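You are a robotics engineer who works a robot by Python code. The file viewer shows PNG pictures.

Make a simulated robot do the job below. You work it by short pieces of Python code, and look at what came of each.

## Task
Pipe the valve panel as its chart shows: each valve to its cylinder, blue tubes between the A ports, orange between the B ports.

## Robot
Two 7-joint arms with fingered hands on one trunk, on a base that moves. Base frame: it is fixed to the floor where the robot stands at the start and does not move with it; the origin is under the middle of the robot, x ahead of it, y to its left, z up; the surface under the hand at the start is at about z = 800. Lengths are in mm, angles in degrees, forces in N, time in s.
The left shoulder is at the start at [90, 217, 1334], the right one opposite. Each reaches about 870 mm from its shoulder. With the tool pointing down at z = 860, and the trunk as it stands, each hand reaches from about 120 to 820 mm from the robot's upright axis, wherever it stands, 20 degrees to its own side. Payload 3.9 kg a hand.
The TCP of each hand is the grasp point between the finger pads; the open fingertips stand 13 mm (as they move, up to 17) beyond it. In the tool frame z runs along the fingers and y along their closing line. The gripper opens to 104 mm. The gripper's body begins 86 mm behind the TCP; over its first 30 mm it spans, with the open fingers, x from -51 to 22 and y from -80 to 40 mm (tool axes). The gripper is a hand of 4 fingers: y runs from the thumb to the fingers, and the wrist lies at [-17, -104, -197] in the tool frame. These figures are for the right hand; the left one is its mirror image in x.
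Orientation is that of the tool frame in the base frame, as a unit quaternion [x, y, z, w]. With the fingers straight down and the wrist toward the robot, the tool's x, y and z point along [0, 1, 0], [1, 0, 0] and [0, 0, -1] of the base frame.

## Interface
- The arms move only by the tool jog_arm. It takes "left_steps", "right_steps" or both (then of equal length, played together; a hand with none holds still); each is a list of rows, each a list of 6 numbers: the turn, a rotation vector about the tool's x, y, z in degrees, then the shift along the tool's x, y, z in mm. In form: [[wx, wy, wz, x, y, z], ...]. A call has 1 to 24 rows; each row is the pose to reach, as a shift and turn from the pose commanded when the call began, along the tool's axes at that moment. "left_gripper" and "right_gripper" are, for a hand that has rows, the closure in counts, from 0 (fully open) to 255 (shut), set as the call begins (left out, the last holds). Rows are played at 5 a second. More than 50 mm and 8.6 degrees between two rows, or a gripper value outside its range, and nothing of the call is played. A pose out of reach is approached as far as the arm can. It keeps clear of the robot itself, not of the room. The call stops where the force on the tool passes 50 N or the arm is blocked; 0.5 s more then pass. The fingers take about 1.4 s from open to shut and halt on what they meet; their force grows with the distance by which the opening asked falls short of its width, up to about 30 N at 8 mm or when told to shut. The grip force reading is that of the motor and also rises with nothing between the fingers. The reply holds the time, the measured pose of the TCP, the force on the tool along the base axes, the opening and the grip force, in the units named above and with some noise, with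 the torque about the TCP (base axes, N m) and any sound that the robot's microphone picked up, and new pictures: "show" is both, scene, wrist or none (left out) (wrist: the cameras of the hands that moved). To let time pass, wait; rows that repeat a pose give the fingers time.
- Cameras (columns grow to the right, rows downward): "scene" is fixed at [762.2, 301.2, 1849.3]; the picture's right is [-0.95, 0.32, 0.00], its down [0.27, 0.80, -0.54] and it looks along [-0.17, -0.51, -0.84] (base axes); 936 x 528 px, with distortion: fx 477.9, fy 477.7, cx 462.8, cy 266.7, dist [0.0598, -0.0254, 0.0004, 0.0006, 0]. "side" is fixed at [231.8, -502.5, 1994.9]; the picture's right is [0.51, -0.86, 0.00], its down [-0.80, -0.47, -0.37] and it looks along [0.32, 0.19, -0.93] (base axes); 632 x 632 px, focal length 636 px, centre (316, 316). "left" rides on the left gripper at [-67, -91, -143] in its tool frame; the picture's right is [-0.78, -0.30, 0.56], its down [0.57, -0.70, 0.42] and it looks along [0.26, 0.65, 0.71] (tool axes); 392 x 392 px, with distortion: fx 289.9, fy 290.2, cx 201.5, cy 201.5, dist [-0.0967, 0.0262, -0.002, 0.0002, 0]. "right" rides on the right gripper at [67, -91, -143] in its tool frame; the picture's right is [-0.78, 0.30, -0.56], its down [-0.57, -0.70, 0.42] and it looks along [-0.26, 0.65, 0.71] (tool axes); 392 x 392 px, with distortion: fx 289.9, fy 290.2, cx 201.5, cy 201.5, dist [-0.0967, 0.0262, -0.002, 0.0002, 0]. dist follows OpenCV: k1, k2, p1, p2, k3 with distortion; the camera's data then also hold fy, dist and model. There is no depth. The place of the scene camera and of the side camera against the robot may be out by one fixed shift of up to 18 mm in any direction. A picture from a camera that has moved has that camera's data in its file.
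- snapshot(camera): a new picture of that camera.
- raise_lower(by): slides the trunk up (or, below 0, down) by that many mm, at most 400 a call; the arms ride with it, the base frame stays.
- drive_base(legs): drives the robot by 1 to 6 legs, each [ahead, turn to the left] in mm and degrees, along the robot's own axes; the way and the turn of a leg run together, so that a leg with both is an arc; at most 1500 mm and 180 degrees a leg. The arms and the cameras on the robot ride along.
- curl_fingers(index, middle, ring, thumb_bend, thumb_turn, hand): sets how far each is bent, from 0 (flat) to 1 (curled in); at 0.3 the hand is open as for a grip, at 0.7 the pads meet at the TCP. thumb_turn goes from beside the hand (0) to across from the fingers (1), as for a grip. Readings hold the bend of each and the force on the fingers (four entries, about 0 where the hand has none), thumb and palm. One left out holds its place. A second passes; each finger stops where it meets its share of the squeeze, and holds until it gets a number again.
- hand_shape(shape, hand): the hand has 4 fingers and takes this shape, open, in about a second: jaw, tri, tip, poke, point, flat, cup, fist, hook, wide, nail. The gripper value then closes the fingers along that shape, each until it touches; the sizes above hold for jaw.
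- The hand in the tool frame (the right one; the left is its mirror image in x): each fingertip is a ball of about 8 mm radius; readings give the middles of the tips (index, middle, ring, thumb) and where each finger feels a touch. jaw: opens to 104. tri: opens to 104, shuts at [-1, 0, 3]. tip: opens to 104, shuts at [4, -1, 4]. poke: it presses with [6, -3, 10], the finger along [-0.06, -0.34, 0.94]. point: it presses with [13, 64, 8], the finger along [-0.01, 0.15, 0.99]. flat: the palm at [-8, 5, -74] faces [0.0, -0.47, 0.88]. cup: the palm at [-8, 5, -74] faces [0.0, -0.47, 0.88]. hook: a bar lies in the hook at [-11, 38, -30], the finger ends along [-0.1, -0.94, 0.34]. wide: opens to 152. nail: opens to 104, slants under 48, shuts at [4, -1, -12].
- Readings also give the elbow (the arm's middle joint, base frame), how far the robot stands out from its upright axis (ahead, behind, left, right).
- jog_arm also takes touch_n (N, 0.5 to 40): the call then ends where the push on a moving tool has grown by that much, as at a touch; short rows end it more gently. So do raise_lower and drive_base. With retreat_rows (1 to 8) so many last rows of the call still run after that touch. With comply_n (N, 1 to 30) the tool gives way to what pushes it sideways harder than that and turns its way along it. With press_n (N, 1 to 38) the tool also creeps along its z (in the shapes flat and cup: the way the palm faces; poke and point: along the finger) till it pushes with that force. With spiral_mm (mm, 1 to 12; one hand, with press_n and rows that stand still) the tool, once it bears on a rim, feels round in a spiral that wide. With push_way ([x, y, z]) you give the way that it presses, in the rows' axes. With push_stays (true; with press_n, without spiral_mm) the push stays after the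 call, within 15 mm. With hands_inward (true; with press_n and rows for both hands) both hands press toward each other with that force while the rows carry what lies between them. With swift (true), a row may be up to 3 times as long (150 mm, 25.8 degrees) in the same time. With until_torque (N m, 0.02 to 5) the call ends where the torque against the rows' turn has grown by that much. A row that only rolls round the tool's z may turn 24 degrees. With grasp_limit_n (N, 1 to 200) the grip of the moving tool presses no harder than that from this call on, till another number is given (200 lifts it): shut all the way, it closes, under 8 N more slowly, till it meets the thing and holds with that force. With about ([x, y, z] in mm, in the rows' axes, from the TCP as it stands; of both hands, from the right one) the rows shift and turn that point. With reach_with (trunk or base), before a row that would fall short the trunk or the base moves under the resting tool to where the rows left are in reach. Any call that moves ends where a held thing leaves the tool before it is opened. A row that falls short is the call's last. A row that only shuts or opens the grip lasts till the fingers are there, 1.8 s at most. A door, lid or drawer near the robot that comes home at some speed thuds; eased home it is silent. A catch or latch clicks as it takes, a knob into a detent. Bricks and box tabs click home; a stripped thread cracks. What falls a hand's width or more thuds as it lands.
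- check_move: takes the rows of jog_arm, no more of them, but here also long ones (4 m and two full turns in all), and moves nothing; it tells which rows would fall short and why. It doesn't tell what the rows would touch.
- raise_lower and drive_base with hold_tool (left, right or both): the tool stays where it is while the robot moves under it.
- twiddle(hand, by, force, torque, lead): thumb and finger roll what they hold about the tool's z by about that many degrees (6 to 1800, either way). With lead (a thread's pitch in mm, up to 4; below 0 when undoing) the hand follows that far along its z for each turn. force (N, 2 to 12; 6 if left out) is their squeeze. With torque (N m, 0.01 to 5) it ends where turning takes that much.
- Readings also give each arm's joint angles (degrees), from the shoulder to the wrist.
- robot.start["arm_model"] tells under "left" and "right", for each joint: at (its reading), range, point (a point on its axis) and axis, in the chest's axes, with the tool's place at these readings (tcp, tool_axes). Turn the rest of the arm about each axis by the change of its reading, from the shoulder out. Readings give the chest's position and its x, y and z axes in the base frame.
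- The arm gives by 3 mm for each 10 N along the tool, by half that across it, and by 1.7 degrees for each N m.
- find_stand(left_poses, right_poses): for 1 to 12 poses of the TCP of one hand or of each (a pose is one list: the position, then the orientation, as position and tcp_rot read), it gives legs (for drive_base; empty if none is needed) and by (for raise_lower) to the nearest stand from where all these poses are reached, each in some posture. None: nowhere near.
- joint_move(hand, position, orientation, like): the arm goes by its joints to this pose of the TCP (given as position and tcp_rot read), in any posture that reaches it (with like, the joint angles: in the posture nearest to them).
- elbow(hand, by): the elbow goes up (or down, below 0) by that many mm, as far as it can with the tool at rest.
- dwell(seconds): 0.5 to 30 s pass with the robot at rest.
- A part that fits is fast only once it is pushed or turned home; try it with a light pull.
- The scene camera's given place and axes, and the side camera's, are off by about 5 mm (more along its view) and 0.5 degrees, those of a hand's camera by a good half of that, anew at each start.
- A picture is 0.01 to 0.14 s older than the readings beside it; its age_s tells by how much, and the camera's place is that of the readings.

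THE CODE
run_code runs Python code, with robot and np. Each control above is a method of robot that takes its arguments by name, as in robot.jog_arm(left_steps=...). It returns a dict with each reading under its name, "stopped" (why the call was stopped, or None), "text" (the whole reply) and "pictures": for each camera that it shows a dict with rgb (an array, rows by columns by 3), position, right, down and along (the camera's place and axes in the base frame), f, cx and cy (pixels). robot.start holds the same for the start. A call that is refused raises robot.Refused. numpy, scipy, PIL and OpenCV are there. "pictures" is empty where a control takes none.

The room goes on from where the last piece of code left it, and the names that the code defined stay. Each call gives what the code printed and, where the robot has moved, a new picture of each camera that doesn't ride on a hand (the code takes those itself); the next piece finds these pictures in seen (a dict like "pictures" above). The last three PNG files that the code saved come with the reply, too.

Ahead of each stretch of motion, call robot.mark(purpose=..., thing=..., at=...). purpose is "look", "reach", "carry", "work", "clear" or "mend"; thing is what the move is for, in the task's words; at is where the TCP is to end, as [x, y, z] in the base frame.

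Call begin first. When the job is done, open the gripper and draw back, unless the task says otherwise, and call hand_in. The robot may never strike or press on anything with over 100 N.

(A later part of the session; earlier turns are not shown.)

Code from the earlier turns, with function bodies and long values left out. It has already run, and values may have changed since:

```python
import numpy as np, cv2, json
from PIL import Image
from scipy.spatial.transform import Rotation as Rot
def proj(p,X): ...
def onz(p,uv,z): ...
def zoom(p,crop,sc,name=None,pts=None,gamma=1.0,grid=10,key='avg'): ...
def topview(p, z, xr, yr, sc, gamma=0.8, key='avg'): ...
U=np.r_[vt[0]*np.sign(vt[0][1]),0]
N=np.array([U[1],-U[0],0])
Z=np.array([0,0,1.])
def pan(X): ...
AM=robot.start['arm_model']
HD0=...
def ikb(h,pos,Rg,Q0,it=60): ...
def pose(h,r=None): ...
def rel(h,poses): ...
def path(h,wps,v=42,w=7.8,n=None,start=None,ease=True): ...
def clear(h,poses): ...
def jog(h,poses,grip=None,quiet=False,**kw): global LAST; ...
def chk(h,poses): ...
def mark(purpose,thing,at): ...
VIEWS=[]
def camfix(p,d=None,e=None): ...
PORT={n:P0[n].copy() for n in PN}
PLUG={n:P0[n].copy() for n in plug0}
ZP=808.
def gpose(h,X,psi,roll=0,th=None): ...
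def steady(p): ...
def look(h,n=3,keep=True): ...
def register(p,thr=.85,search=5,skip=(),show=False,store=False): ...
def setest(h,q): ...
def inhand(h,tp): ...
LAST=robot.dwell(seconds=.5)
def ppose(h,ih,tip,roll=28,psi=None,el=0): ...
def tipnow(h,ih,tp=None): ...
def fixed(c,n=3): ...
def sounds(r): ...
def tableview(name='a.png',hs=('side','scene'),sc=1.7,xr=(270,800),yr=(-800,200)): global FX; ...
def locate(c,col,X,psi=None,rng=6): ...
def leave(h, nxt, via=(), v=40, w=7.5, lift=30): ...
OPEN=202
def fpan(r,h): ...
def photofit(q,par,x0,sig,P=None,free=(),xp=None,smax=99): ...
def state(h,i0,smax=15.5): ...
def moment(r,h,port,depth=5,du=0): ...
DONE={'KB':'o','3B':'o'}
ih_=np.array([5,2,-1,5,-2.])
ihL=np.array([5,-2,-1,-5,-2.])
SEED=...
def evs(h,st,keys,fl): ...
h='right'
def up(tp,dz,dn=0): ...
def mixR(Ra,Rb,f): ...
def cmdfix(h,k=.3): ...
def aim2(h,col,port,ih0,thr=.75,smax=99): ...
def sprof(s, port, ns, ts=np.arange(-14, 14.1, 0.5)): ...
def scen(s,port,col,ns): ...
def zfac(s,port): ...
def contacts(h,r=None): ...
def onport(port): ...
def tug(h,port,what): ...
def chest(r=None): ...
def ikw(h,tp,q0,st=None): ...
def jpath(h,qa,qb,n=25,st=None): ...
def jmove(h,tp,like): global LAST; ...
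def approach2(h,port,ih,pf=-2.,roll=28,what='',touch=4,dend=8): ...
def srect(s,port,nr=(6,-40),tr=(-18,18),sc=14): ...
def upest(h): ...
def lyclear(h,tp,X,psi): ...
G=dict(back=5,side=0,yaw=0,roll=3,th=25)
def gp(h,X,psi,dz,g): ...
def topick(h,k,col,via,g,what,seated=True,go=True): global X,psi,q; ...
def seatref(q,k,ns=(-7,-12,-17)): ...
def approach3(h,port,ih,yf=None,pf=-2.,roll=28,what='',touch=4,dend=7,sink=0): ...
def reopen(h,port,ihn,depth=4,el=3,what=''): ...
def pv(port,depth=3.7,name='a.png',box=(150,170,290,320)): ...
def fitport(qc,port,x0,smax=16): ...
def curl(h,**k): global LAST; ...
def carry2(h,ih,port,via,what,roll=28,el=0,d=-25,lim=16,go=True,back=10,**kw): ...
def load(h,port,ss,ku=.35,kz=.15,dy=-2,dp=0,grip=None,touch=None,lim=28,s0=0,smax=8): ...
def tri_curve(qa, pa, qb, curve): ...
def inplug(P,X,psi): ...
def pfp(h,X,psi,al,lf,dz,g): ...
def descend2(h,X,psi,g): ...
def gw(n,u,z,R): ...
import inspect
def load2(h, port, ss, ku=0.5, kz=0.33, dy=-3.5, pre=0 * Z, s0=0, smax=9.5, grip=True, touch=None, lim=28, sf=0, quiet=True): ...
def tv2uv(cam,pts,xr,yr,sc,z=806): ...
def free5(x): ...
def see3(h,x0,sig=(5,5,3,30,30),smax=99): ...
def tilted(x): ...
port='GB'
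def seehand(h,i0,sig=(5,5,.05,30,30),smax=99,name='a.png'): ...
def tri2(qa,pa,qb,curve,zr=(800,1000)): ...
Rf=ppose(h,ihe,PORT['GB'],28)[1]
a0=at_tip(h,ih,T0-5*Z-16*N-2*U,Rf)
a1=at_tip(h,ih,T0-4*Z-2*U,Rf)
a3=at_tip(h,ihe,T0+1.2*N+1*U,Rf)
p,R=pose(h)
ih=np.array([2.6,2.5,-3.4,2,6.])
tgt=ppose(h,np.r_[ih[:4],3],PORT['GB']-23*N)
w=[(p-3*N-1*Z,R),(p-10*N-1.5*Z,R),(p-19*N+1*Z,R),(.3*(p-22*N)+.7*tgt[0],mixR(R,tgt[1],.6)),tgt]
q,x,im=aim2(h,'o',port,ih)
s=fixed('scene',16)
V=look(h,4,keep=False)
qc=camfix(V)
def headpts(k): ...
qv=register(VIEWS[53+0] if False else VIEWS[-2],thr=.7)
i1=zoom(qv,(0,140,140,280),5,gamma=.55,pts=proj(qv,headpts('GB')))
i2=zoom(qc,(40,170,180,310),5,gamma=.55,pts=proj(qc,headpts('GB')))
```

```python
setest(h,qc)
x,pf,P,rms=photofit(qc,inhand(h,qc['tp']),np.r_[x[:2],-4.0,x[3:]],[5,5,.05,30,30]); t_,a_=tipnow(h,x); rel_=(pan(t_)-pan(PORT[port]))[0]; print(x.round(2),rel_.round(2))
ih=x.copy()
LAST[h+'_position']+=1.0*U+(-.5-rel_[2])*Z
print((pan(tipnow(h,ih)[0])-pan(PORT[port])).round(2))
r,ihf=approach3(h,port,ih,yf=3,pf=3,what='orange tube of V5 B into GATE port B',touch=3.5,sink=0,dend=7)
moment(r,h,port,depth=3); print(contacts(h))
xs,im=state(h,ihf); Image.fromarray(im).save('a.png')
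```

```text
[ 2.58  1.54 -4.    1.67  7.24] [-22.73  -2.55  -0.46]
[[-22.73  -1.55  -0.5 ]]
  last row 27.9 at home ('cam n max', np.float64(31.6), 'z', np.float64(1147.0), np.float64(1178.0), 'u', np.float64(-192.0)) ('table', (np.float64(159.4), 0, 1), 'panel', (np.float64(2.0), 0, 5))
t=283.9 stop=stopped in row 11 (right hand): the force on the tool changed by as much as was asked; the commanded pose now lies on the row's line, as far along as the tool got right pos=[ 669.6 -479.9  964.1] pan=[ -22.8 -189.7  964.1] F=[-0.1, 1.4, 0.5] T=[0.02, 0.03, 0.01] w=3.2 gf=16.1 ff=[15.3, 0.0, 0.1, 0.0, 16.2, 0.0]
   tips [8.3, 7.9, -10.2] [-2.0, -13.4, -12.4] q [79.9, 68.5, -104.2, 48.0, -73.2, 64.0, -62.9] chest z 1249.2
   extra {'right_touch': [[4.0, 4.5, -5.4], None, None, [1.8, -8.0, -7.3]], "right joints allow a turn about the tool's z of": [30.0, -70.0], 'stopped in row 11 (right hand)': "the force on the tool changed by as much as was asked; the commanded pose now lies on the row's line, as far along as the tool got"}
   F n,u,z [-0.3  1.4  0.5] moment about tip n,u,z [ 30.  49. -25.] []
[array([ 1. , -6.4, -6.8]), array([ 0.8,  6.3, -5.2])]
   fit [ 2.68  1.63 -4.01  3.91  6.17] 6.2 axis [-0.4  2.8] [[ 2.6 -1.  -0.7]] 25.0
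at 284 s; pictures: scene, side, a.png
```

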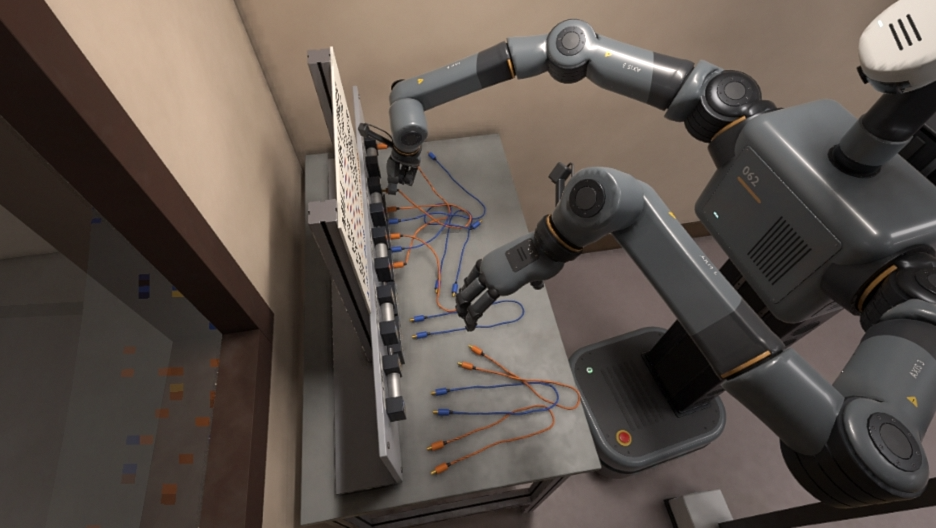

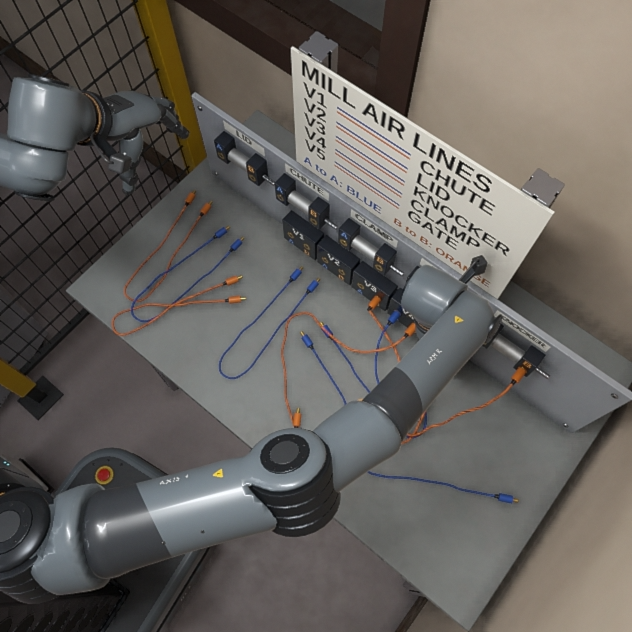

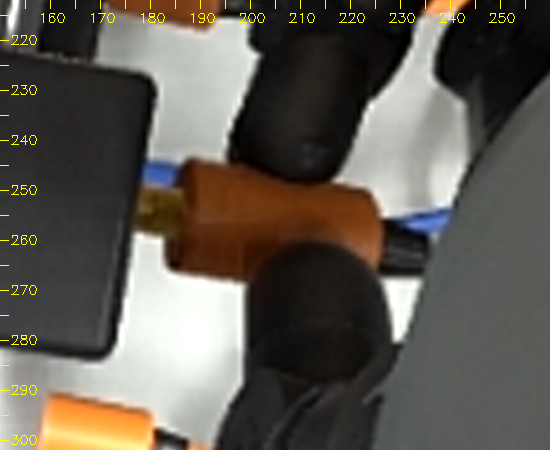

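```python
def push2(h,port,what,depth,pre=0*Z,ku=.42,kz=.28,dy=-3.5,auto=True):
    s0=max(3.8-depth,.3)
    mark('work',what,pose(h)[0]+(10.7-depth)*N)
    r,F,M=load2(h,port,list(np.r_[.3,s0+np.array([.1,1.3,2.7,4.1,5.5,6.7])]),ku=ku,kz=kz,dy=dy,pre=pre,s0=s0)
    if 'heard: snap' in sounds(r): return r
    sg=1 if h=='right' else -1
    if auto and abs(M[1])<75 and abs(M[2])<75 and -12<F[0]<-3.5:
        r,F,M=load2(h,port,[1.3,2.6,3.9,5.2,6.5,7.6,8.6],ku=float(np.clip(.3-sg*M[2]*.003,.05,.55)),kz=float(np.clip(.15+M[1]*.003,0,.4)),dy=dy*.6,sf=5.5,grip=False,touch=9)
    return r
r=push2(h,port,'orange tube of V5 B into GATE port B',2.6,pre=.8*Z)
qc=pv(port,10.7)
```

```text
t 285.5 None [ -20.1 -188.9  966.3] [27.0, 0.0, 0.0, 0.0, 26.0, 0.1] 1.1
   F n,u,z [-7.8  0.  -3.4] moment about tip n,u,z [ 33.  10. -21.] []
   [array([ 1.2, -5. , -6.4]), array([ 0.3,  6.6, -6.6])] 28.2
  t 287.3 None [ -12.3 -188.2  966.9] [29.1, 0.1, 0.0, 0.0, 25.3, 0.0] 0.8
   F n,u,z [-13.3  -1.6  -5.3] moment about tip n,u,z [ -9. -10.  53.] ['heard: snap']
   [array([ 0.8, -5.2, -5.7]), array([-0.4,  5.2, -7.1])] 35.2
at 287 s; pictures: scene, side, a.png
```

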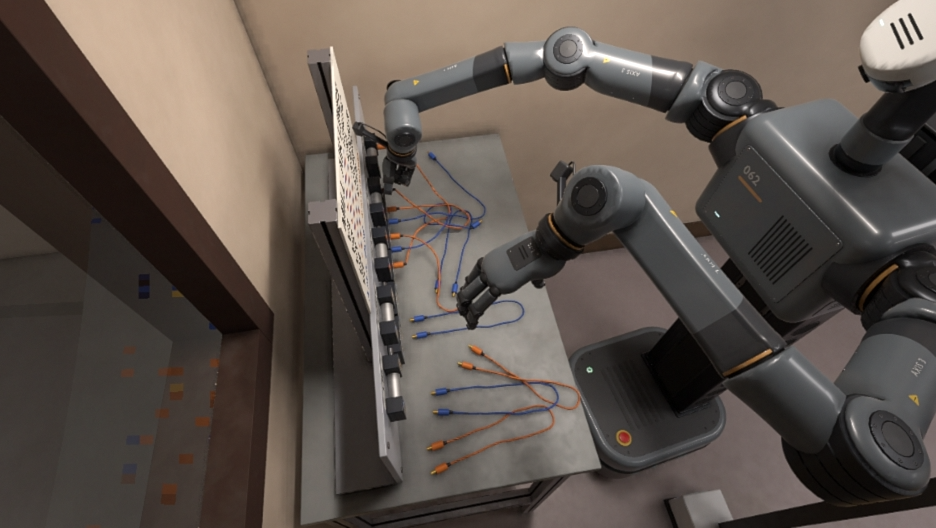

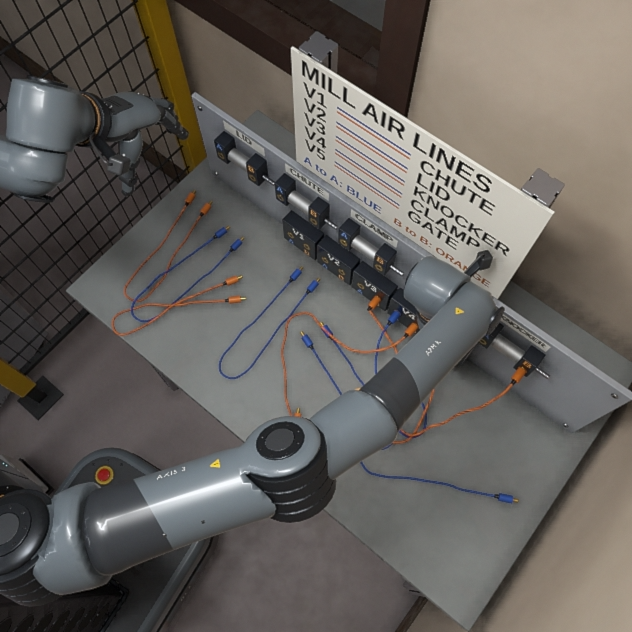

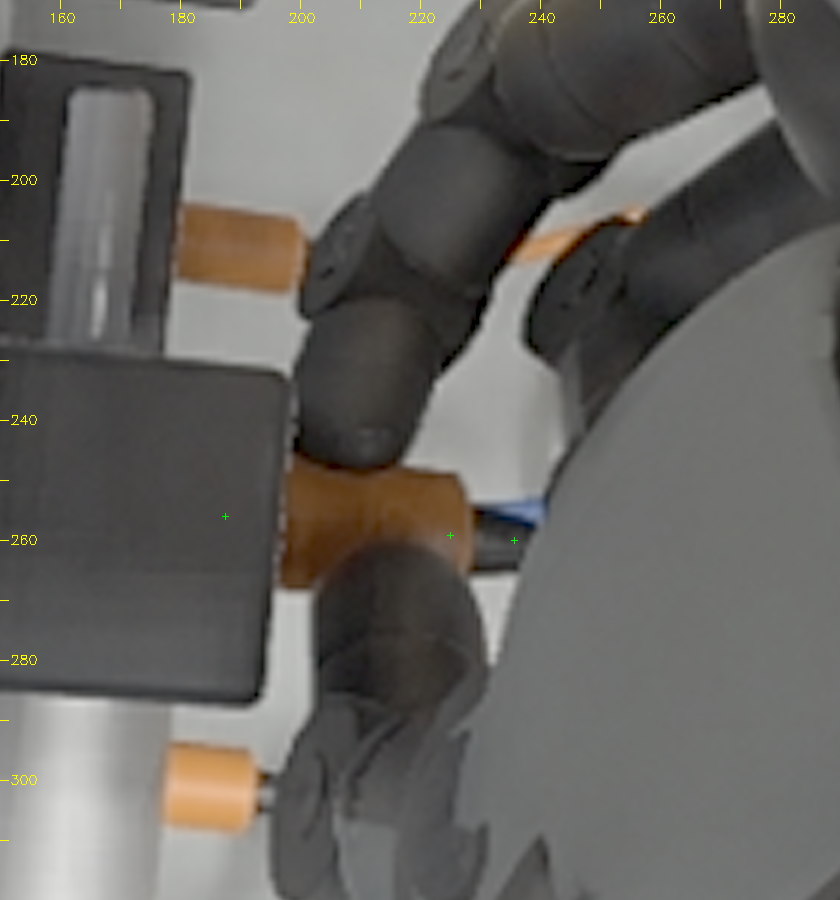

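```python
F=tug(h,port,'orange tube in GATE port B')
DONE['GB']='o'
tableview('a.png',sc=2.2,xr=(330,760),yr=(-780,-150))
Xb,pb=locate('side','b',np.array([504,-726,ZP]),-66); Xb2,pb2=locate('scene','b',np.array([504,-726,ZP]),-66)
PLUG['B5b'],HD0['B5b']=Xb,pb
g=dict(G,back=6.5,yaw=-4,roll=2,th=24)
tgt=gp(h,Xb,pb,0,g); print(robot.check_move(right_steps=rel(h,[up(pose(h),20,-50),up(tgt,80),tgt]))['text'])
for z in(1249,1220,1190,1160): print(z,evs(h,(0,0,0,z),['B5b','GA','MA','MB','KA','B2a','B2b'],1)[0].round())
```

```text
pull [ 0.2 -3.1 -0.4] [] [array([ 1.6, -6.3, -5.7]), array([-0.4,  4.9, -5.5])]
  plug [ 504.75 -724.76  -71.39] pan [-148. -457.] [44]
  plug [ 505.5  -722.89  -75.19] pan [-148. -455.] [27]
right hand would fall short: row 2, 3 (row 2: joint 4 at its end (1 is at the shoulder); short by 51.0 mm and 11.0 degrees; the last pose is in reach with the trunk moved by -200.0 mm; with reach_with the robot looks for a place from which the rows are in reach)
right fingertips at the last pose, as now bent (base frame): [[493.0, -719.0, 806.0], [498.0, -683.0, 843.0], [499.0, -663.0, 842.0], [512.0, -708.0, 807.0]]
1249 [-99.  35.  34.  36.  18. -99.   2.]
1220 [-99.  36.  35.  38.  20.  -1.  11.]
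1190 [-99.  37.  36.  39.  21.   9.  19.]
1160 [-99.  37.  36.  37.  22.  16.  24.]
at 288 s; pictures: scene, side, a.png
```

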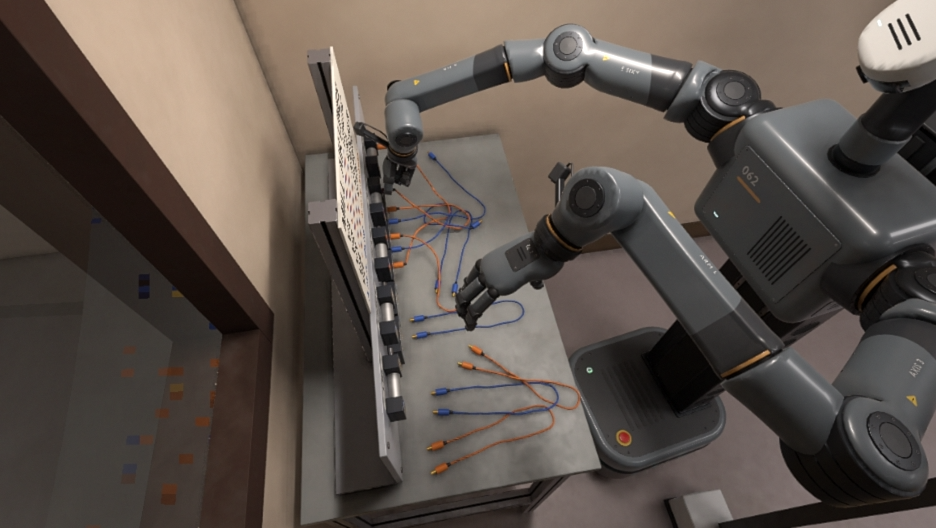

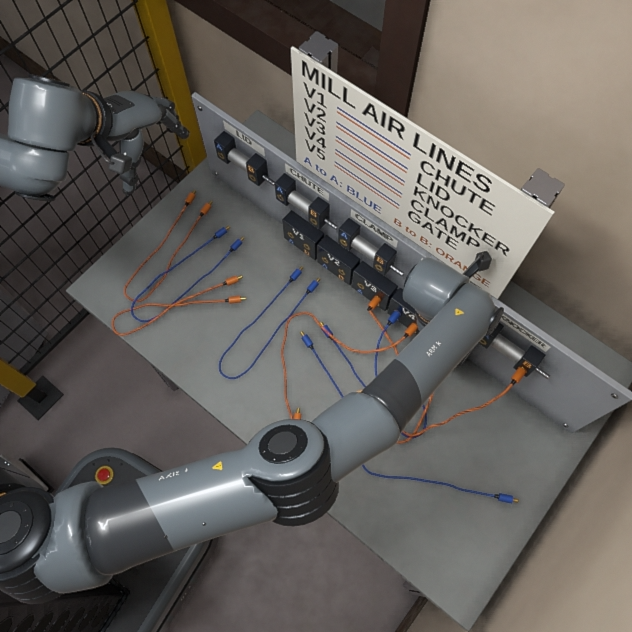

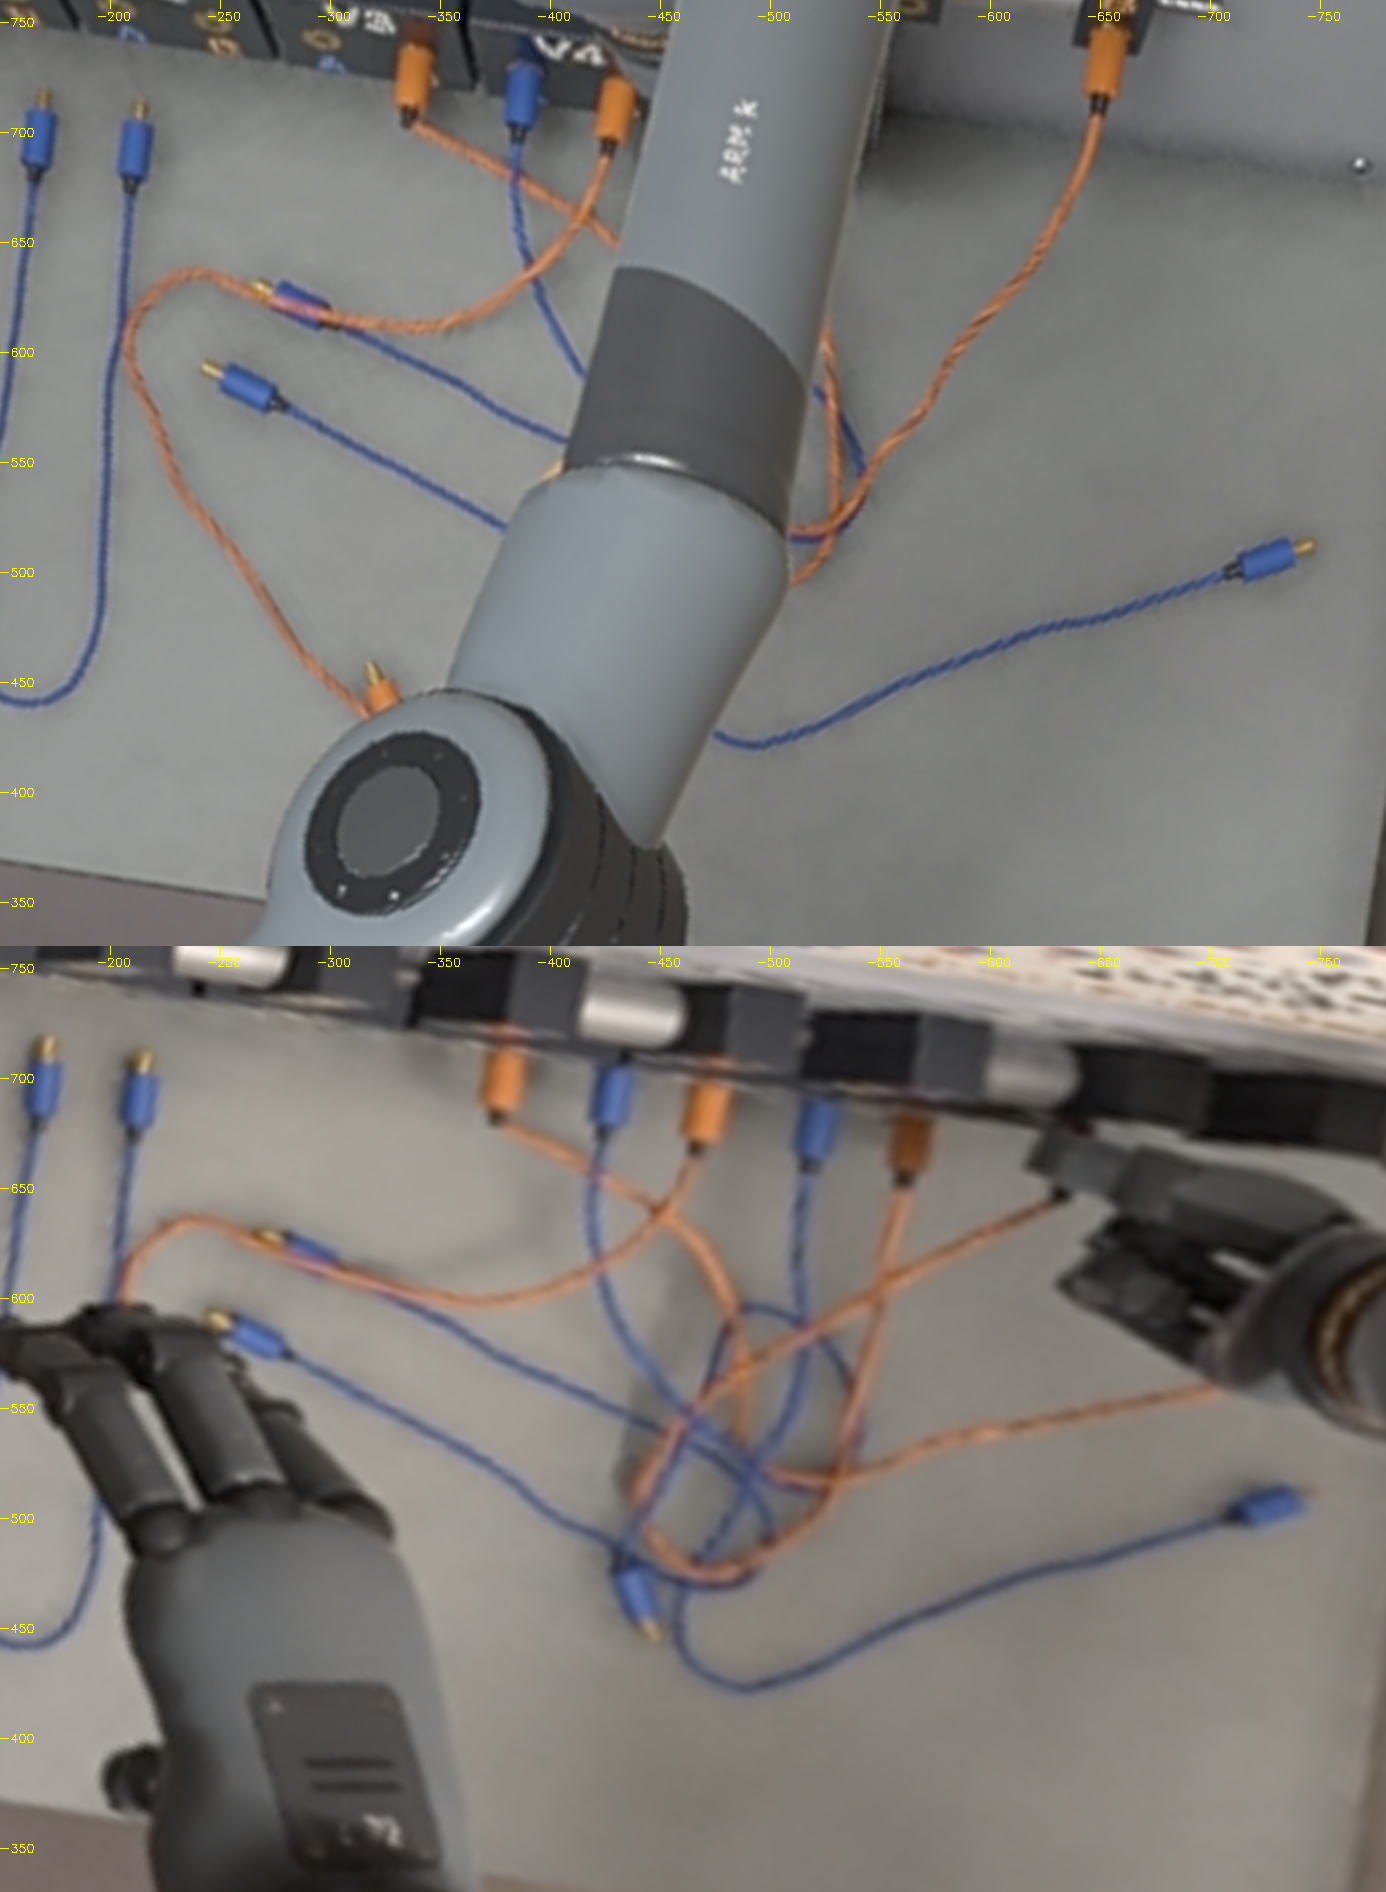

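```python
p,R=pose(h); r=jog(h,[(p-1.3*N-.5*U,R),(p-2.3*N-.8*U,R),(p-2.3*N-.8*U,R)],quiet=True); print(fpan(r,h),sounds(r),contacts(h))
for k,col,X0,p0 in (('B4a','b',(466,-440),-155),('O3b','o',(440,-325),25),('B3b','b',(583,-263),62),('B2a','b',(696,-168),-7),('B2b','b',(691,-212),-5),('O2a','o',(618,-64),-35),('O2b','o',(585,-92),-52),('B1a','b',(700,18),-20),('B1b','b',(692,-26),-8),('O1a','o',(738,123),4),('O1b','o',(733,79),0)):
    print(k,end=''); PLUG[k],HD0[k]=locate('scene' if k in('B4a',) else 'side',col,np.array([*X0,ZP]),p0)
PLUG['O3b'],HD0['O3b']=np.array([439,-325,ZP]),25
print(SEED, ih_, ihL)
def evp(h,st,tp,seed):
    Rc=Rot.from_euler('z',st[2],degrees=True).as_matrix(); cp=np.array([st[0],st[1],st[3]])
    Q,e,m,el=ikb(h,np.array([Rc.T@(p-cp) for p,R in tp]),np.array([Rc.T@R for p,R in tp]),np.tile(seed,(len(tp),1)),it=80)
    return np.where(e>1,-99,m),Q
gR=dict(G,back=6.5,yaw=-4,roll=2,th=24); gL=dict(G,back=6.5,yaw=4,roll=2,th=24)
def kp(h,k):
    sg=1 if h=='right' else -1
    if k in PORT: return ppose(h,np.array([4.5,2.5*sg,-3,8*sg,-2]),PORT[k]+10.7*N)
    return gp(h,PLUG[k],HD0[k],0,gR if h=='right' else gL)
KR=['B5b','GA','B4a','MA','O3b','MB','B2a','KA']; KL=['B2b','3A','O2a','O2b','2B','B3b','B3a','2A','O1a','O1b','1B','B1a','B1b','1A','CB','CA','LB','LA','O3b','MB','B2a','KA']
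print(KR); print(KL)
for st in ((100,-84,-40,1180),(130,-90,-35,1180),(100,-84,-30,1180),(130,-60,-30,1160),(130,-120,-25,1160),(150,-60,-20,1160)):
    print(st,'R',evp('right',st,[kp('right',k) for k in KR],SEED['right',1])[0].round().astype(int),'\n      L',evp('left',st,[kp('left',k) for k in KL],SEED['left',1])[0].round().astype(int))
```

```text
[ 3.3 -2.2 -0.9] [] [array([ 1.9, -4.9, -5.3]), array([ 1.7,  6.2, -6. ])]
B4a  plug [ 466.68 -436.21 -153.04] pan [-230. -177.] [35]
O3b  plug [ 436.8  -327.26   24.81] pan [-276.  -74.] [28]
B3b  plug [ 582.33 -263.28   63.17] pan [-142.   11.] [42]
B2a  plug [ 695.3  -168.79   -5.86] pan [-45. 122.] [40]
B2b  plug [ 690.34 -212.1    -7.68] pan [-43.  78.] [43]
O2a  plug [617.44 -62.23 -35.39] pan [-138.  215.] [45]
O2b  plug [584.65 -90.61 -51.42] pan [-166.  182.] [45]
B1a  plug [699.65  19.51 -20.7 ] pan [-69. 308.] [44]
B1b  plug [691.9  -24.72  -8.9 ] pan [-70. 264.] [43]
O1a  plug [736.7  124.42   7.12] pan [-48. 418.] [43]
O1b  plug [731.63  80.31   0.43] pan [-47. 373.] [44]
{('right', 0): [46, 45, -50, 60, 55, -70, 120], ('right', 1): [50, 45, -50, 45, -115, 70, -50], ('left', 0): [46, 45, -50, 60, 55, -70, 120], ('left', 1): [50, 45, -50, 45, -115, 70, -50]} [ 5.  2. -1.  5. -2.] [ 5. -2. -1. -5. -2.]
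['B5b', 'GA', 'B4a', 'MA', 'O3b', 'MB', 'B2a', 'KA']
['B2b', '3A', 'O2a', 'O2b', '2B', 'B3b', 'B3a', '2A', 'O1a', 'O1b', '1B', 'B1a', 'B1b', '1A', 'CB', 'CA', 'LB', 'LA', 'O3b', 'MB', 'B2a', 'KA']
(100, -84, -40, 1180) R [-99  15   1  -6  31  10 -99   9] 
      L [ 26  39  19  13  40  22  13  40  35  34  41  31  29  43  31  32  37  25  23  31  26 -99]
(130, -90, -35, 1180) R [ -8  38  26  26  26  35 -99  34] 
      L [ 26  39  19  13  39  22  15  40  33  31  40  28  27  41  31  31  33  28  22  31  26 -99]
(100, -84, -30, 1180) R [-99  34  25  22  27  31 -99  30] 
      L [ 26  39  27  20  40  14 -99  40  32  31  41  33  29  42  32  33  33  36  19  31  26 -99]
(130, -60, -30, 1160) R [  3  37  26  35  18  36 -99  38] 
      L [ 24  37  24  18  38  16 -99  38  28  28  39  29  26  39  31  30  31  33  17  29  25 -99]
(130, -120, -25, 1160) R [ 23  37  32  34  19  36 -99  38] 
      L [ 26  38  20  13  39  19   8  39  30  30  40  31  27  40  31  31  32  34  21  31  26 -99]
(150, -60, -20, 1160) R [26 37 31 35  9 36 23 39] 
      L [ 23  36  30  24  38  -5 -99  39  27  28  39  30  28  40  32  32  32  32 -99  29  25 -99]
at 289 s; pictures: scene, side
```

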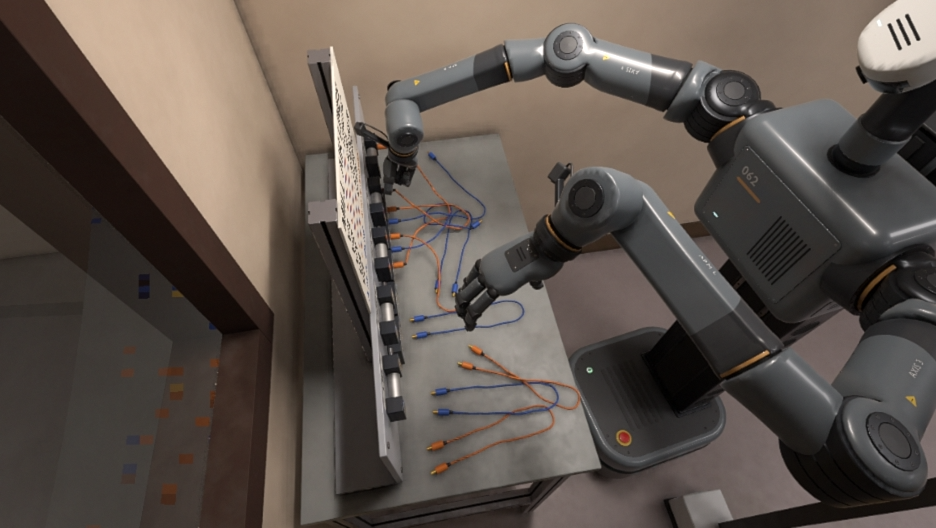

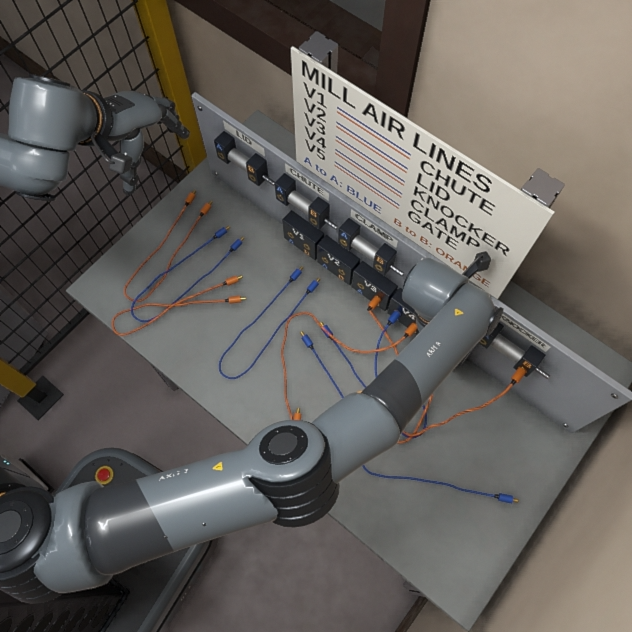

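```python
s=fixed('scene',4); sd=fixed('side',4)
print(tri2(s,[(624,437)],sd,[(104,475),(104,475.1)],(0,500)).round())
i1=zoom(s,(440,280,760,528),3,gamma=.5); i2=zoom(sd,(0,330,480,632),2,gamma=.5)
Image.fromarray(i1).save('a.png'); Image.fromarray(i2).save('b.png')
import itertools
TR=[kp('right',k) for k in ['B5b','GA','B4a','MA','B2a','KA']]; KL2=['B2b','3A','O2b','O2a','2B','B3b','2A','O1a','O1b','1B','B1a','B1b','1A','CB','CA','LB','LA','O3b','MB']; TL=[kp('left',k) for k in KL2]
out=[]
for st in itertools.product((110,135,160),(-170,-140,-110,-80),(-28,-22,-16,-10),(1140,1180)):
    a=evp('right',st,TR,SEED['right',1])[0]; b=evp('left',st,TL,SEED['left',1])[0]; out.append((min(a.min(),b.min()),st,a.round().astype(int),b.round().astype(int)))
out.sort(key=lambda t:-t[0])
for o in out[:8]: print(round(o[0]),*o[1:])
```

```text
[[145. 122. 248.   1.]]
15 (135, -170, -10, 1140) [23 33 39 33 17 34] [26 38 15 23 39 16 39 31 31 40 33 29 40 33 33 33 34 16 31]
13 (135, -140, -16, 1140) [23 34 36 33 13 35] [25 38 14 21 38 17 39 29 29 39 31 28 40 32 31 31 32 17 30]
13 (135, -80, -22, 1140) [24 35 30 34 16 37] [24 36 18 25 37 14 38 27 27 38 29 26 39 31 30 30 31 13 29]
13 (160, -140, -16, 1180) [26 37 39 36 13 38] [27 40 17 23 40 19 41 31 31 41 32 29 42 34 34 34 36 13 33]
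12 (160, -170, -10, 1140) [23 33 41 33 19 34] [27 38 12 19 39 19 39 29 30 40 31 28 40 33 32 32 33 14 32]
12 (160, -110, -22, 1140) [23 35 34 34 13 36] [25 37 12 18 38 20 38 27 26 38 26 26 38 31 30 30 31 18 30]
12 (160, -80, -22, 1140) [24 35 32 35 19 37] [24 36 16 22 37 17 38 26 26 38 28 26 38 31 30 30 30 12 29]
12 (160, -170, -10, 1180) [26 35 42 35 16 37] [28 40 17 24 41 19 42 33 32 42 35 31 43 35 35 35 37 12 34]
at 289 s; pictures: a.png, b.png
```

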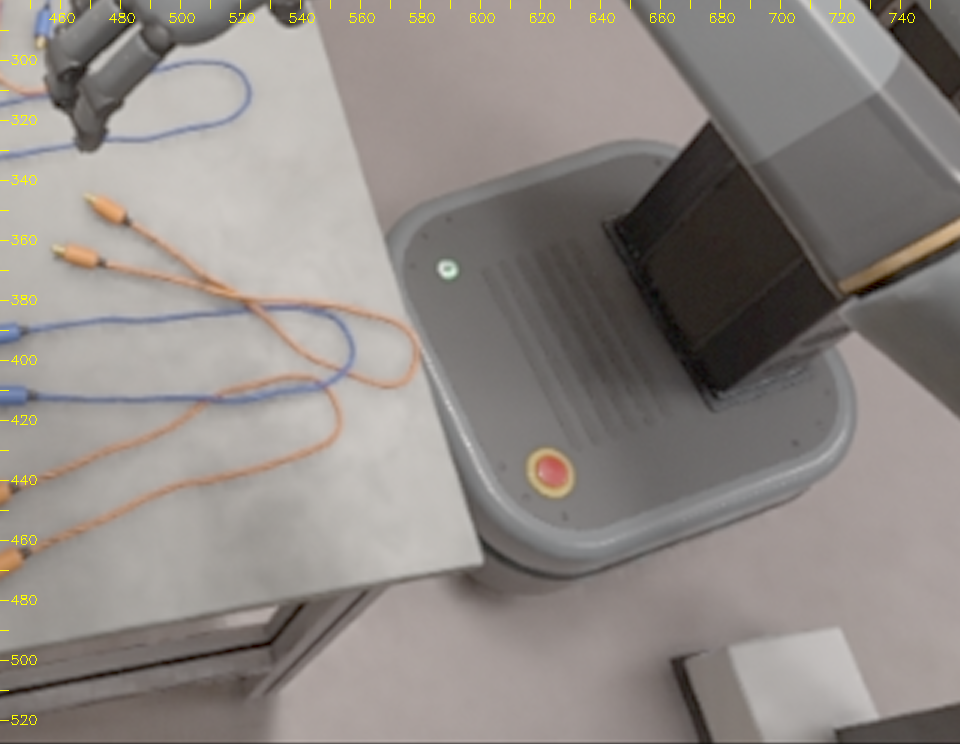

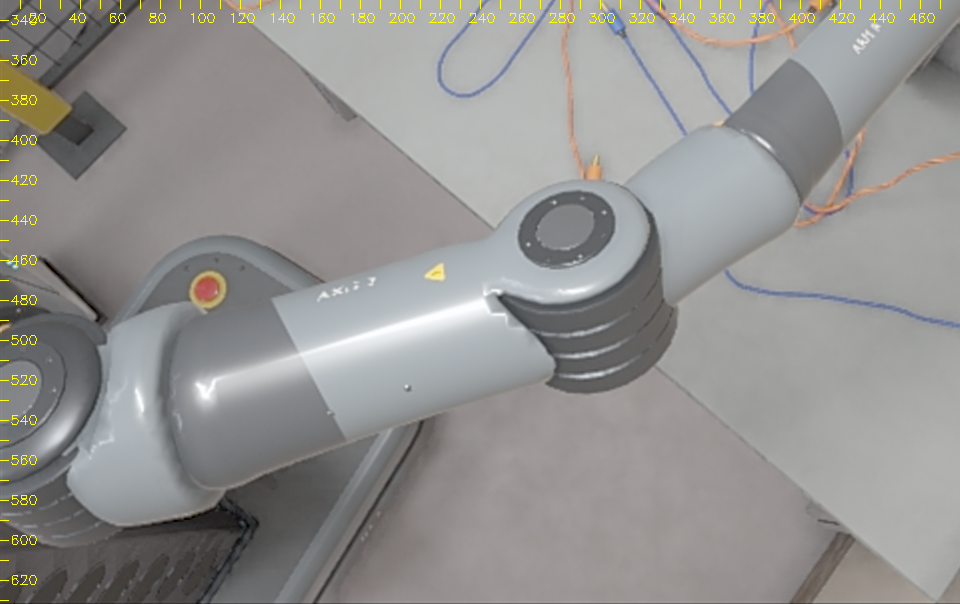

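```python
PLUG['B3a'],HD0['B3a']=np.array([620,-287,ZP]),64
KL2=['B2b','3A','O2b','O2a','2B','B3b','B3a','2A','O1a','O1b','1B','B1a','B1b','1A','CB','CA','LB','LA','O3b','MB']; TL=[kp('left',k) for k in KL2]
out=[]
for st in itertools.product((110,135,160),(-200,-170,-140,-110),(-26,-20,-14,-8),(1110,1140,1170)):
    a=evp('right',st,TR,SEED['right',1])[0]; b=evp('left',st,TL,SEED['left',1])[0]; out.append((min(a.min(),b.min()),st,a.round().astype(int),b.round().astype(int)))
out.sort(key=lambda t:-t[0])
for o in out[:8]: print(round(o[0]),*o[1:])
print(np.array(AM['left']['range']))
print(onz(s,np.array([[525,512.]]),0),onz(sd,np.array([[176,389.],[408,590]]),0),pan(onz(sd,np.array([[176,389.],[408,590]]),0)))
```

```text
11 (160, -200, -8, 1170) [25 34 44 34 13 35] [28 40 13 21 41 20 11 41 33 33 42 35 31 42 35 35 35 37 16 34]
10 (160, -170, -14, 1170) [25 36 41 35 10 37] [27 40 13 19 40 21 13 41 32 31 41 31 29 42 34 34 34 36 17 33]
10 (160, -110, -20, 1110) [21 33 33 32 19 34] [24 36 10 16 36 18 11 36 24 24 36 25 25 37 29 28 27 28 18 28]
10 (160, -140, -14, 1110) [21 32 36 32 22 32] [25 36 10 17 37 18 10 37 26 26 37 28 26 37 30 29 29 29 16 29]
10 (160, -200, -8, 1140) [22 32 42 33 16 33] [27 39 10 17 39 20 14 40 31 31 40 31 29 40 33 33 33 34 17 32]
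10 (135, -200, -8, 1110) [20 31 41 30 16 31] [26 37 10 18 38 17 10 38 30 30 39 33 28 39 31 31 31 32 21 30]
10 (160, -170, -8, 1110) [20 30 40 31 22 30] [26 37 10 18 38 17 10 38 27 28 38 31 27 38 31 31 30 31 14 30]
9 (160, -170, -14, 1140) [23 34 40 33 13 34] [26 38  9 16 39 20 14 39 29 29 39 28 27 40 32 31 31 33 19 32]
[[ -66.  170.]
 [ -23.  147.]
 [-147.  147.]
 [   2.  144.]
 [-164.  164.]
 [-115.  115.]
 [-172.  172.]]
[[492.77604693 205.85199643   0.        ]] [[ 470.50789498  175.56105747    0.        ]
 [ 319.53062617 -744.46953041    0.        ]] [[-319.34470417  427.8140031     0.        ]
 [-328.46440728 -504.47739414    0.        ]]
at 289 s; pictures: none, as the robot has not moved
```

```python
ST=(155,-150,-15,1150)
def torobot(tp,st=ST,cz=1249):
    Rc=Rot.from_euler('z',-st[2],degrees=True).as_matrix(); return Rc@(tp[0]-np.array([st[0],st[1],0]))+np.array([0,0,cz-st[3]]),Rc@tp[1]
tR=gpose('right',np.array([440,-330,1070.]),-45,2,24)
w=leave('right',[tR],via=[(np.array([570,-450,1035.]),mixR(pose('right')[1],tR[1],.3))]); print(len(w)); chk('right',w)
# left: hover for the first pick, seen from the new stand
qa=np.array(LAST['left_joint angles'])
for P_ in ((600,-130,985),(590,-60,1000),(600,-20,1020)):
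    tw=gpose('left',np.array(P_,float),-4,2,24); tL=torobot(tw); qb,e,m=ikw('left',tL,SEED['left',1])
    pp,J=jpath('left',qa,qb); ps=np.array([p for p,R in pp]); 
    L=ps[-1]-ps[0]; dev=np.linalg.norm(np.cross(ps-ps[0],L/np.linalg.norm(L)),axis=1).max()
    print(P_,tL[0].round(),qb.round(),round(e,2),round(m),'dev',dev.round(),'minz',ps[:,2].min().round(),clear('left',pp),ps[::4].round().tolist())
print(onz(sd,np.array([[480,632.],[560,540]]),0),onz(s,np.array([[540,215.],[640,235]]),0))
```

```text
13
check: every row is in reach
right fingertips at the last pose, as now bent (base frame): [[432.0, -338.0, 1071.0], [418.0, -305.0, 1108.0], [409.0, -287.0, 1107.0], [443.0, -319.0, 1072.0]] ('table', (np.float64(160.5), 0, 1), 'panel', (np.float64(-1.1), 0, 5))
(600, -130, 985) [ 425.  135. 1071.] [ 120.   50. -112.  115.  -79.   95.   18.] 0.0 20 dev 276.0 minz 1056.0 ('table', (np.float64(252.1), 22, 0), 'panel', (np.float64(144.4), 3, 2)) [[587.0, -6.0, 1217.0], [622.0, -97.0, 1290.0], [564.0, -186.0, 1334.0], [455.0, -228.0, 1288.0], [375.0, -177.0, 1171.0], [371.0, -36.0, 1071.0], [425.0, 135.0, 1071.0]]
(590, -60, 1000) [ 397.  200. 1086.] [ 119.   67. -111.  127.  -85.   98.   15.] 0.0 17 dev 248.0 minz 1070.0 ('table', (np.float64(266.3), 21, 1), 'panel', (np.float64(147.2), 3, 2)) [[587.0, -6.0, 1217.0], [622.0, -83.0, 1299.0], [560.0, -159.0, 1345.0], [449.0, -188.0, 1296.0], [369.0, -125.0, 1179.0], [360.0, 25.0, 1083.0], [397.0, 200.0, 1086.0]]
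(600, -20, 1020) [ 396.  242. 1106.] [ 118.   79. -109.  130.  -89.  103.    7.] 0.0 12 dev 218.0 minz 1091.0 ('table', (np.float64(285.4), 21, 1), 'panel', (np.float64(146.4), 3, 1)) [[587.0, -6.0, 1217.0], [627.0, -69.0, 1308.0], [568.0, -134.0, 1363.0], [462.0, -157.0, 1316.0], [388.0, -91.0, 1198.0], [377.0, 62.0, 1103.0], [396.0, 242.0, 1106.0]]
[[  325.56865662  -968.80930281     0.        ]
 [  667.8251899  -1069.23925946     0.        ]] [[ -76.11276341 -967.38534521    0.        ]
 [-475.00825748 -705.22028732    0.        ]]
at 289 s; pictures: scene, side
```

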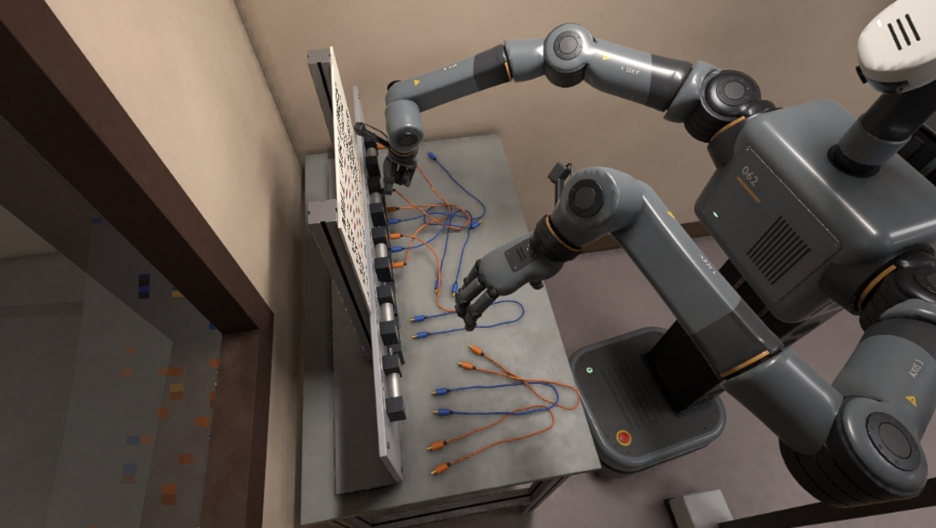

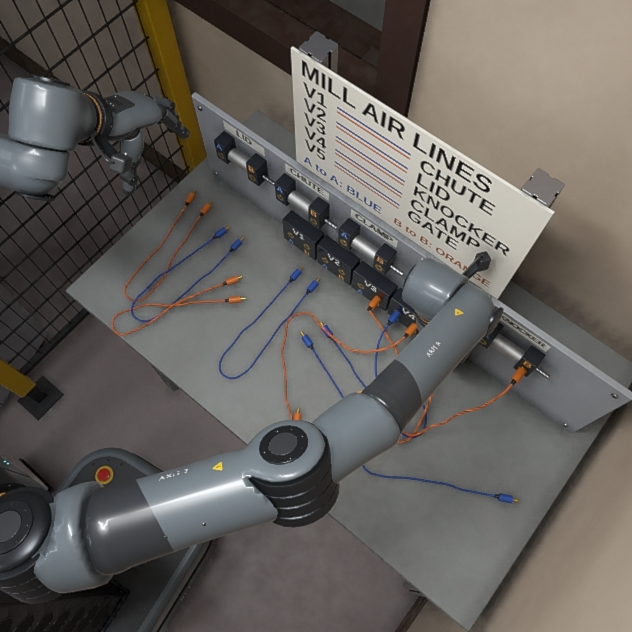

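```python
h='right'
tR=gpose('right',np.array([410,-385,1070.]),-50,2,24)
w=leave('right',[tR],via=[(np.array([570,-460,1035.]),mixR(pose('right')[1],tR[1],.3))]); c=chk('right',w)
if c['text'].startswith('every row'):
    cmdfix(h); mark('clear','orange tube in GATE port B',tR[0]); r=jog(h,w,grip=OPEN)
    tw=gpose('left',np.array([590,-60,1000.]),-4,2,24); tL=torobot(tw); qb,e,m=ikw('left',tL,SEED['left',1])
    mark('reach','blue tube for V3 A',tL[0])
    r=robot.hand_shape(shape='nail',hand='left'); LAST=r
    try: r=jmove('left',tL,qb)
    except robot.Refused as ex: print('refused',ex)
    print(LAST['text'])
```

```text
check: every row is in reach
right fingertips at the last pose, as now bent (base frame): [[401.0, -393.0, 1071.0], [390.0, -358.0, 1107.0], [383.0, -339.0, 1107.0], [414.0, -374.0, 1071.0]] ('table', (np.float64(160.5), 0, 1), 'panel', (np.float64(-1.1), 0, 5))
t=292.1 stop=None right pos=[ 410.7 -386.9 1059.2] pan=[-292.8 -137.2 1059.2] F=[0.0, -0.1, -0.7] T=[0.01, 0.02, -0.03] w=22.3 gf=0.2 ff=[0.1, 0.0, 0.0, 0.0, 0.0, 0.0]
   tips [9.2, 17.7, -11.2] [1.2, -19.9, -12.7] q [101.6, 90.7, -109.7, 112.1, -91.0, 105.6, 15.7] chest z 1249.9
   extra {"right joints allow a turn about the tool's z of": [180.0, -90.0]}
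t=298.1 stop=None left pos=[ 397.4  200.5 1085.2] pan=[-395.4  441.3 1085.2] F=[0.2, -0.5, 0.3] T=[-0.01, -0.02, 0.0] w=98.2 gf=0.0 ff=[0.0, 0.0, 0.1, 0.0, 0.1, 0.0]
   tips [-11.5, 57.8, 2.8] [0.3, -60.2, 1.1] q [116.2, 67.4, -108.6, 127.1, -86.4, 100.2, 15.1] chest z 1248.1
t: 298.1
left_position: [397.4, 200.5, 1085.2]
left_tcp_rot: [-0.2, 0.958, -0.004, 0.206]
left_ft_force: [0.2, -0.5, 0.3]
left_wrist_torque: [-0.01, -0.02, 0.0]
left_gripper_width: 98.2
left_grip_force: 0.0
left_shape: nail
left_bend: [0.32, 0.93, 0.95, 0.3, 0.98]
left_finger forces: [0.0, 0.0, 0.1, 0.0, 0.1, 0.0]
left_fingertips: [[-11.5, 57.8, 2.8], [11.1, -3.2, -46.0], [29.6, -7.1, -53.1], [0.3, -60.2, 1.1]]
left_joint angles: [116.2, 67.4, -108.6, 127.1, -86.4, 100.2, 15.1]
left_elbow: [275.6, 386.6, 1415.4]
right_position: [410.8, -386.8, 1059.2]
right_tcp_rot: [0.835, -0.511, 0.193, 0.064]
right_ft_force: [0.2, -0.3, -0.1]
right_wrist_torque: [0.02, 0.0, -0.05]
right_gripper_width: 22.3
right_grip_force: 0.1
right_shape: nail
right_bend: [0.72, 0.93, 0.95, 0.5, 1.0]
right_finger forces: [0.0, 0.0, 0.1, 0.0, 0.0, 0.0]
right_fingertips: [[9.2, 17.7, -11.2], [-11.4, -3.1, -46.4], [-30.2, -7.1, -53.5], [1.2, -19.9, -12.7]]
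right_joint angles: [102.9, 90.5, -111.1, 112.0, -90.6, 105.4, 15.5]
right_elbow: [198.1, -470.4, 1368.1]
trunk travel left (down, up): [-701.0, 239.0]
robot x, y, heading: [2.9, 2.1, -0.0]
stands out: [529.0, 235.0, 461.0, 547.0]
chest position: [0.8, 0.4, 1248.1]
chest axes: [[1.0, 0.0, -0.0001], [0.0, 1.0, 0.0], [0.0001, 0.0, 1.0]]
at 298 s; pictures: scene, side
```

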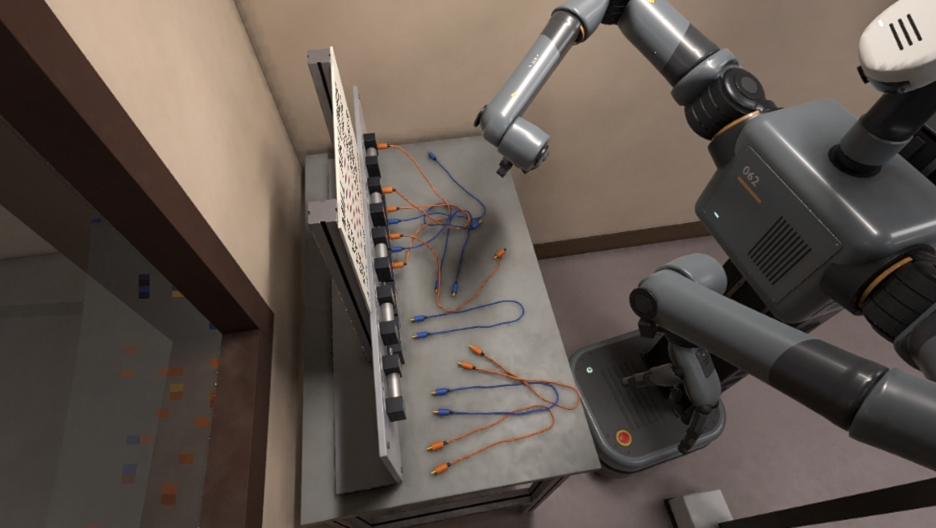

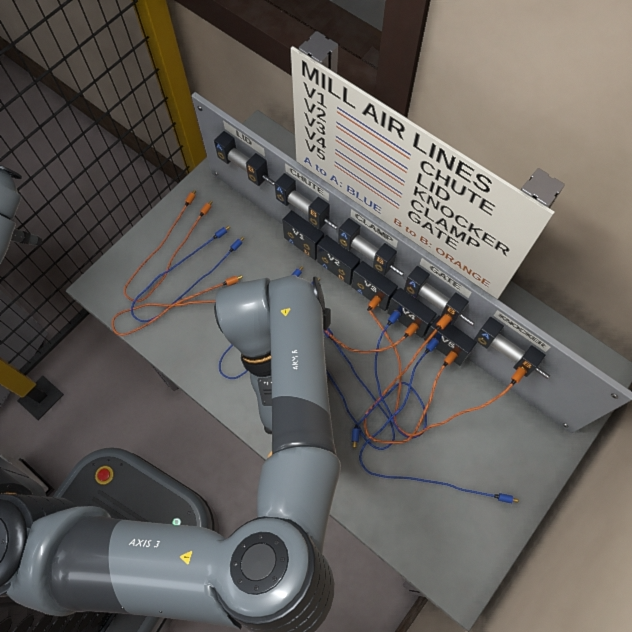

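```python
S_ref=fixed('scene',16); D_ref=fixed('side',10); VL0=look('left',3,keep=False)
Image.fromarray(np.hstack([topview(S_ref,805,(380,730),(-660,-180),2.2),topview(D_ref,805,(380,730),(-660,-180),2.2)])).save('a.png')
W_=onz(S_ref,np.array([[540,259.],[620,248],[700,236]]),0); print(W_.round())
if W_[:,1].max()<-830:
    mark('reach','free end of the blue tube of V5 A',gp('right',PLUG['B5b'],HD0['B5b'],0,gR)[0])
    r=robot.drive_base(legs=[[45,-55],[120,0],[55,40]]); LAST=r; print(r['stopped'],r['robot x, y, heading'],r['chest position'],r['right_position'],r['left_position'],sounds(r))
```

```text
[[  27. -729.   -0.]
 [-350. -668.    0.]
 [-736. -611.    0.]]
at 304 s; pictures: none, as the robot has not moved
```

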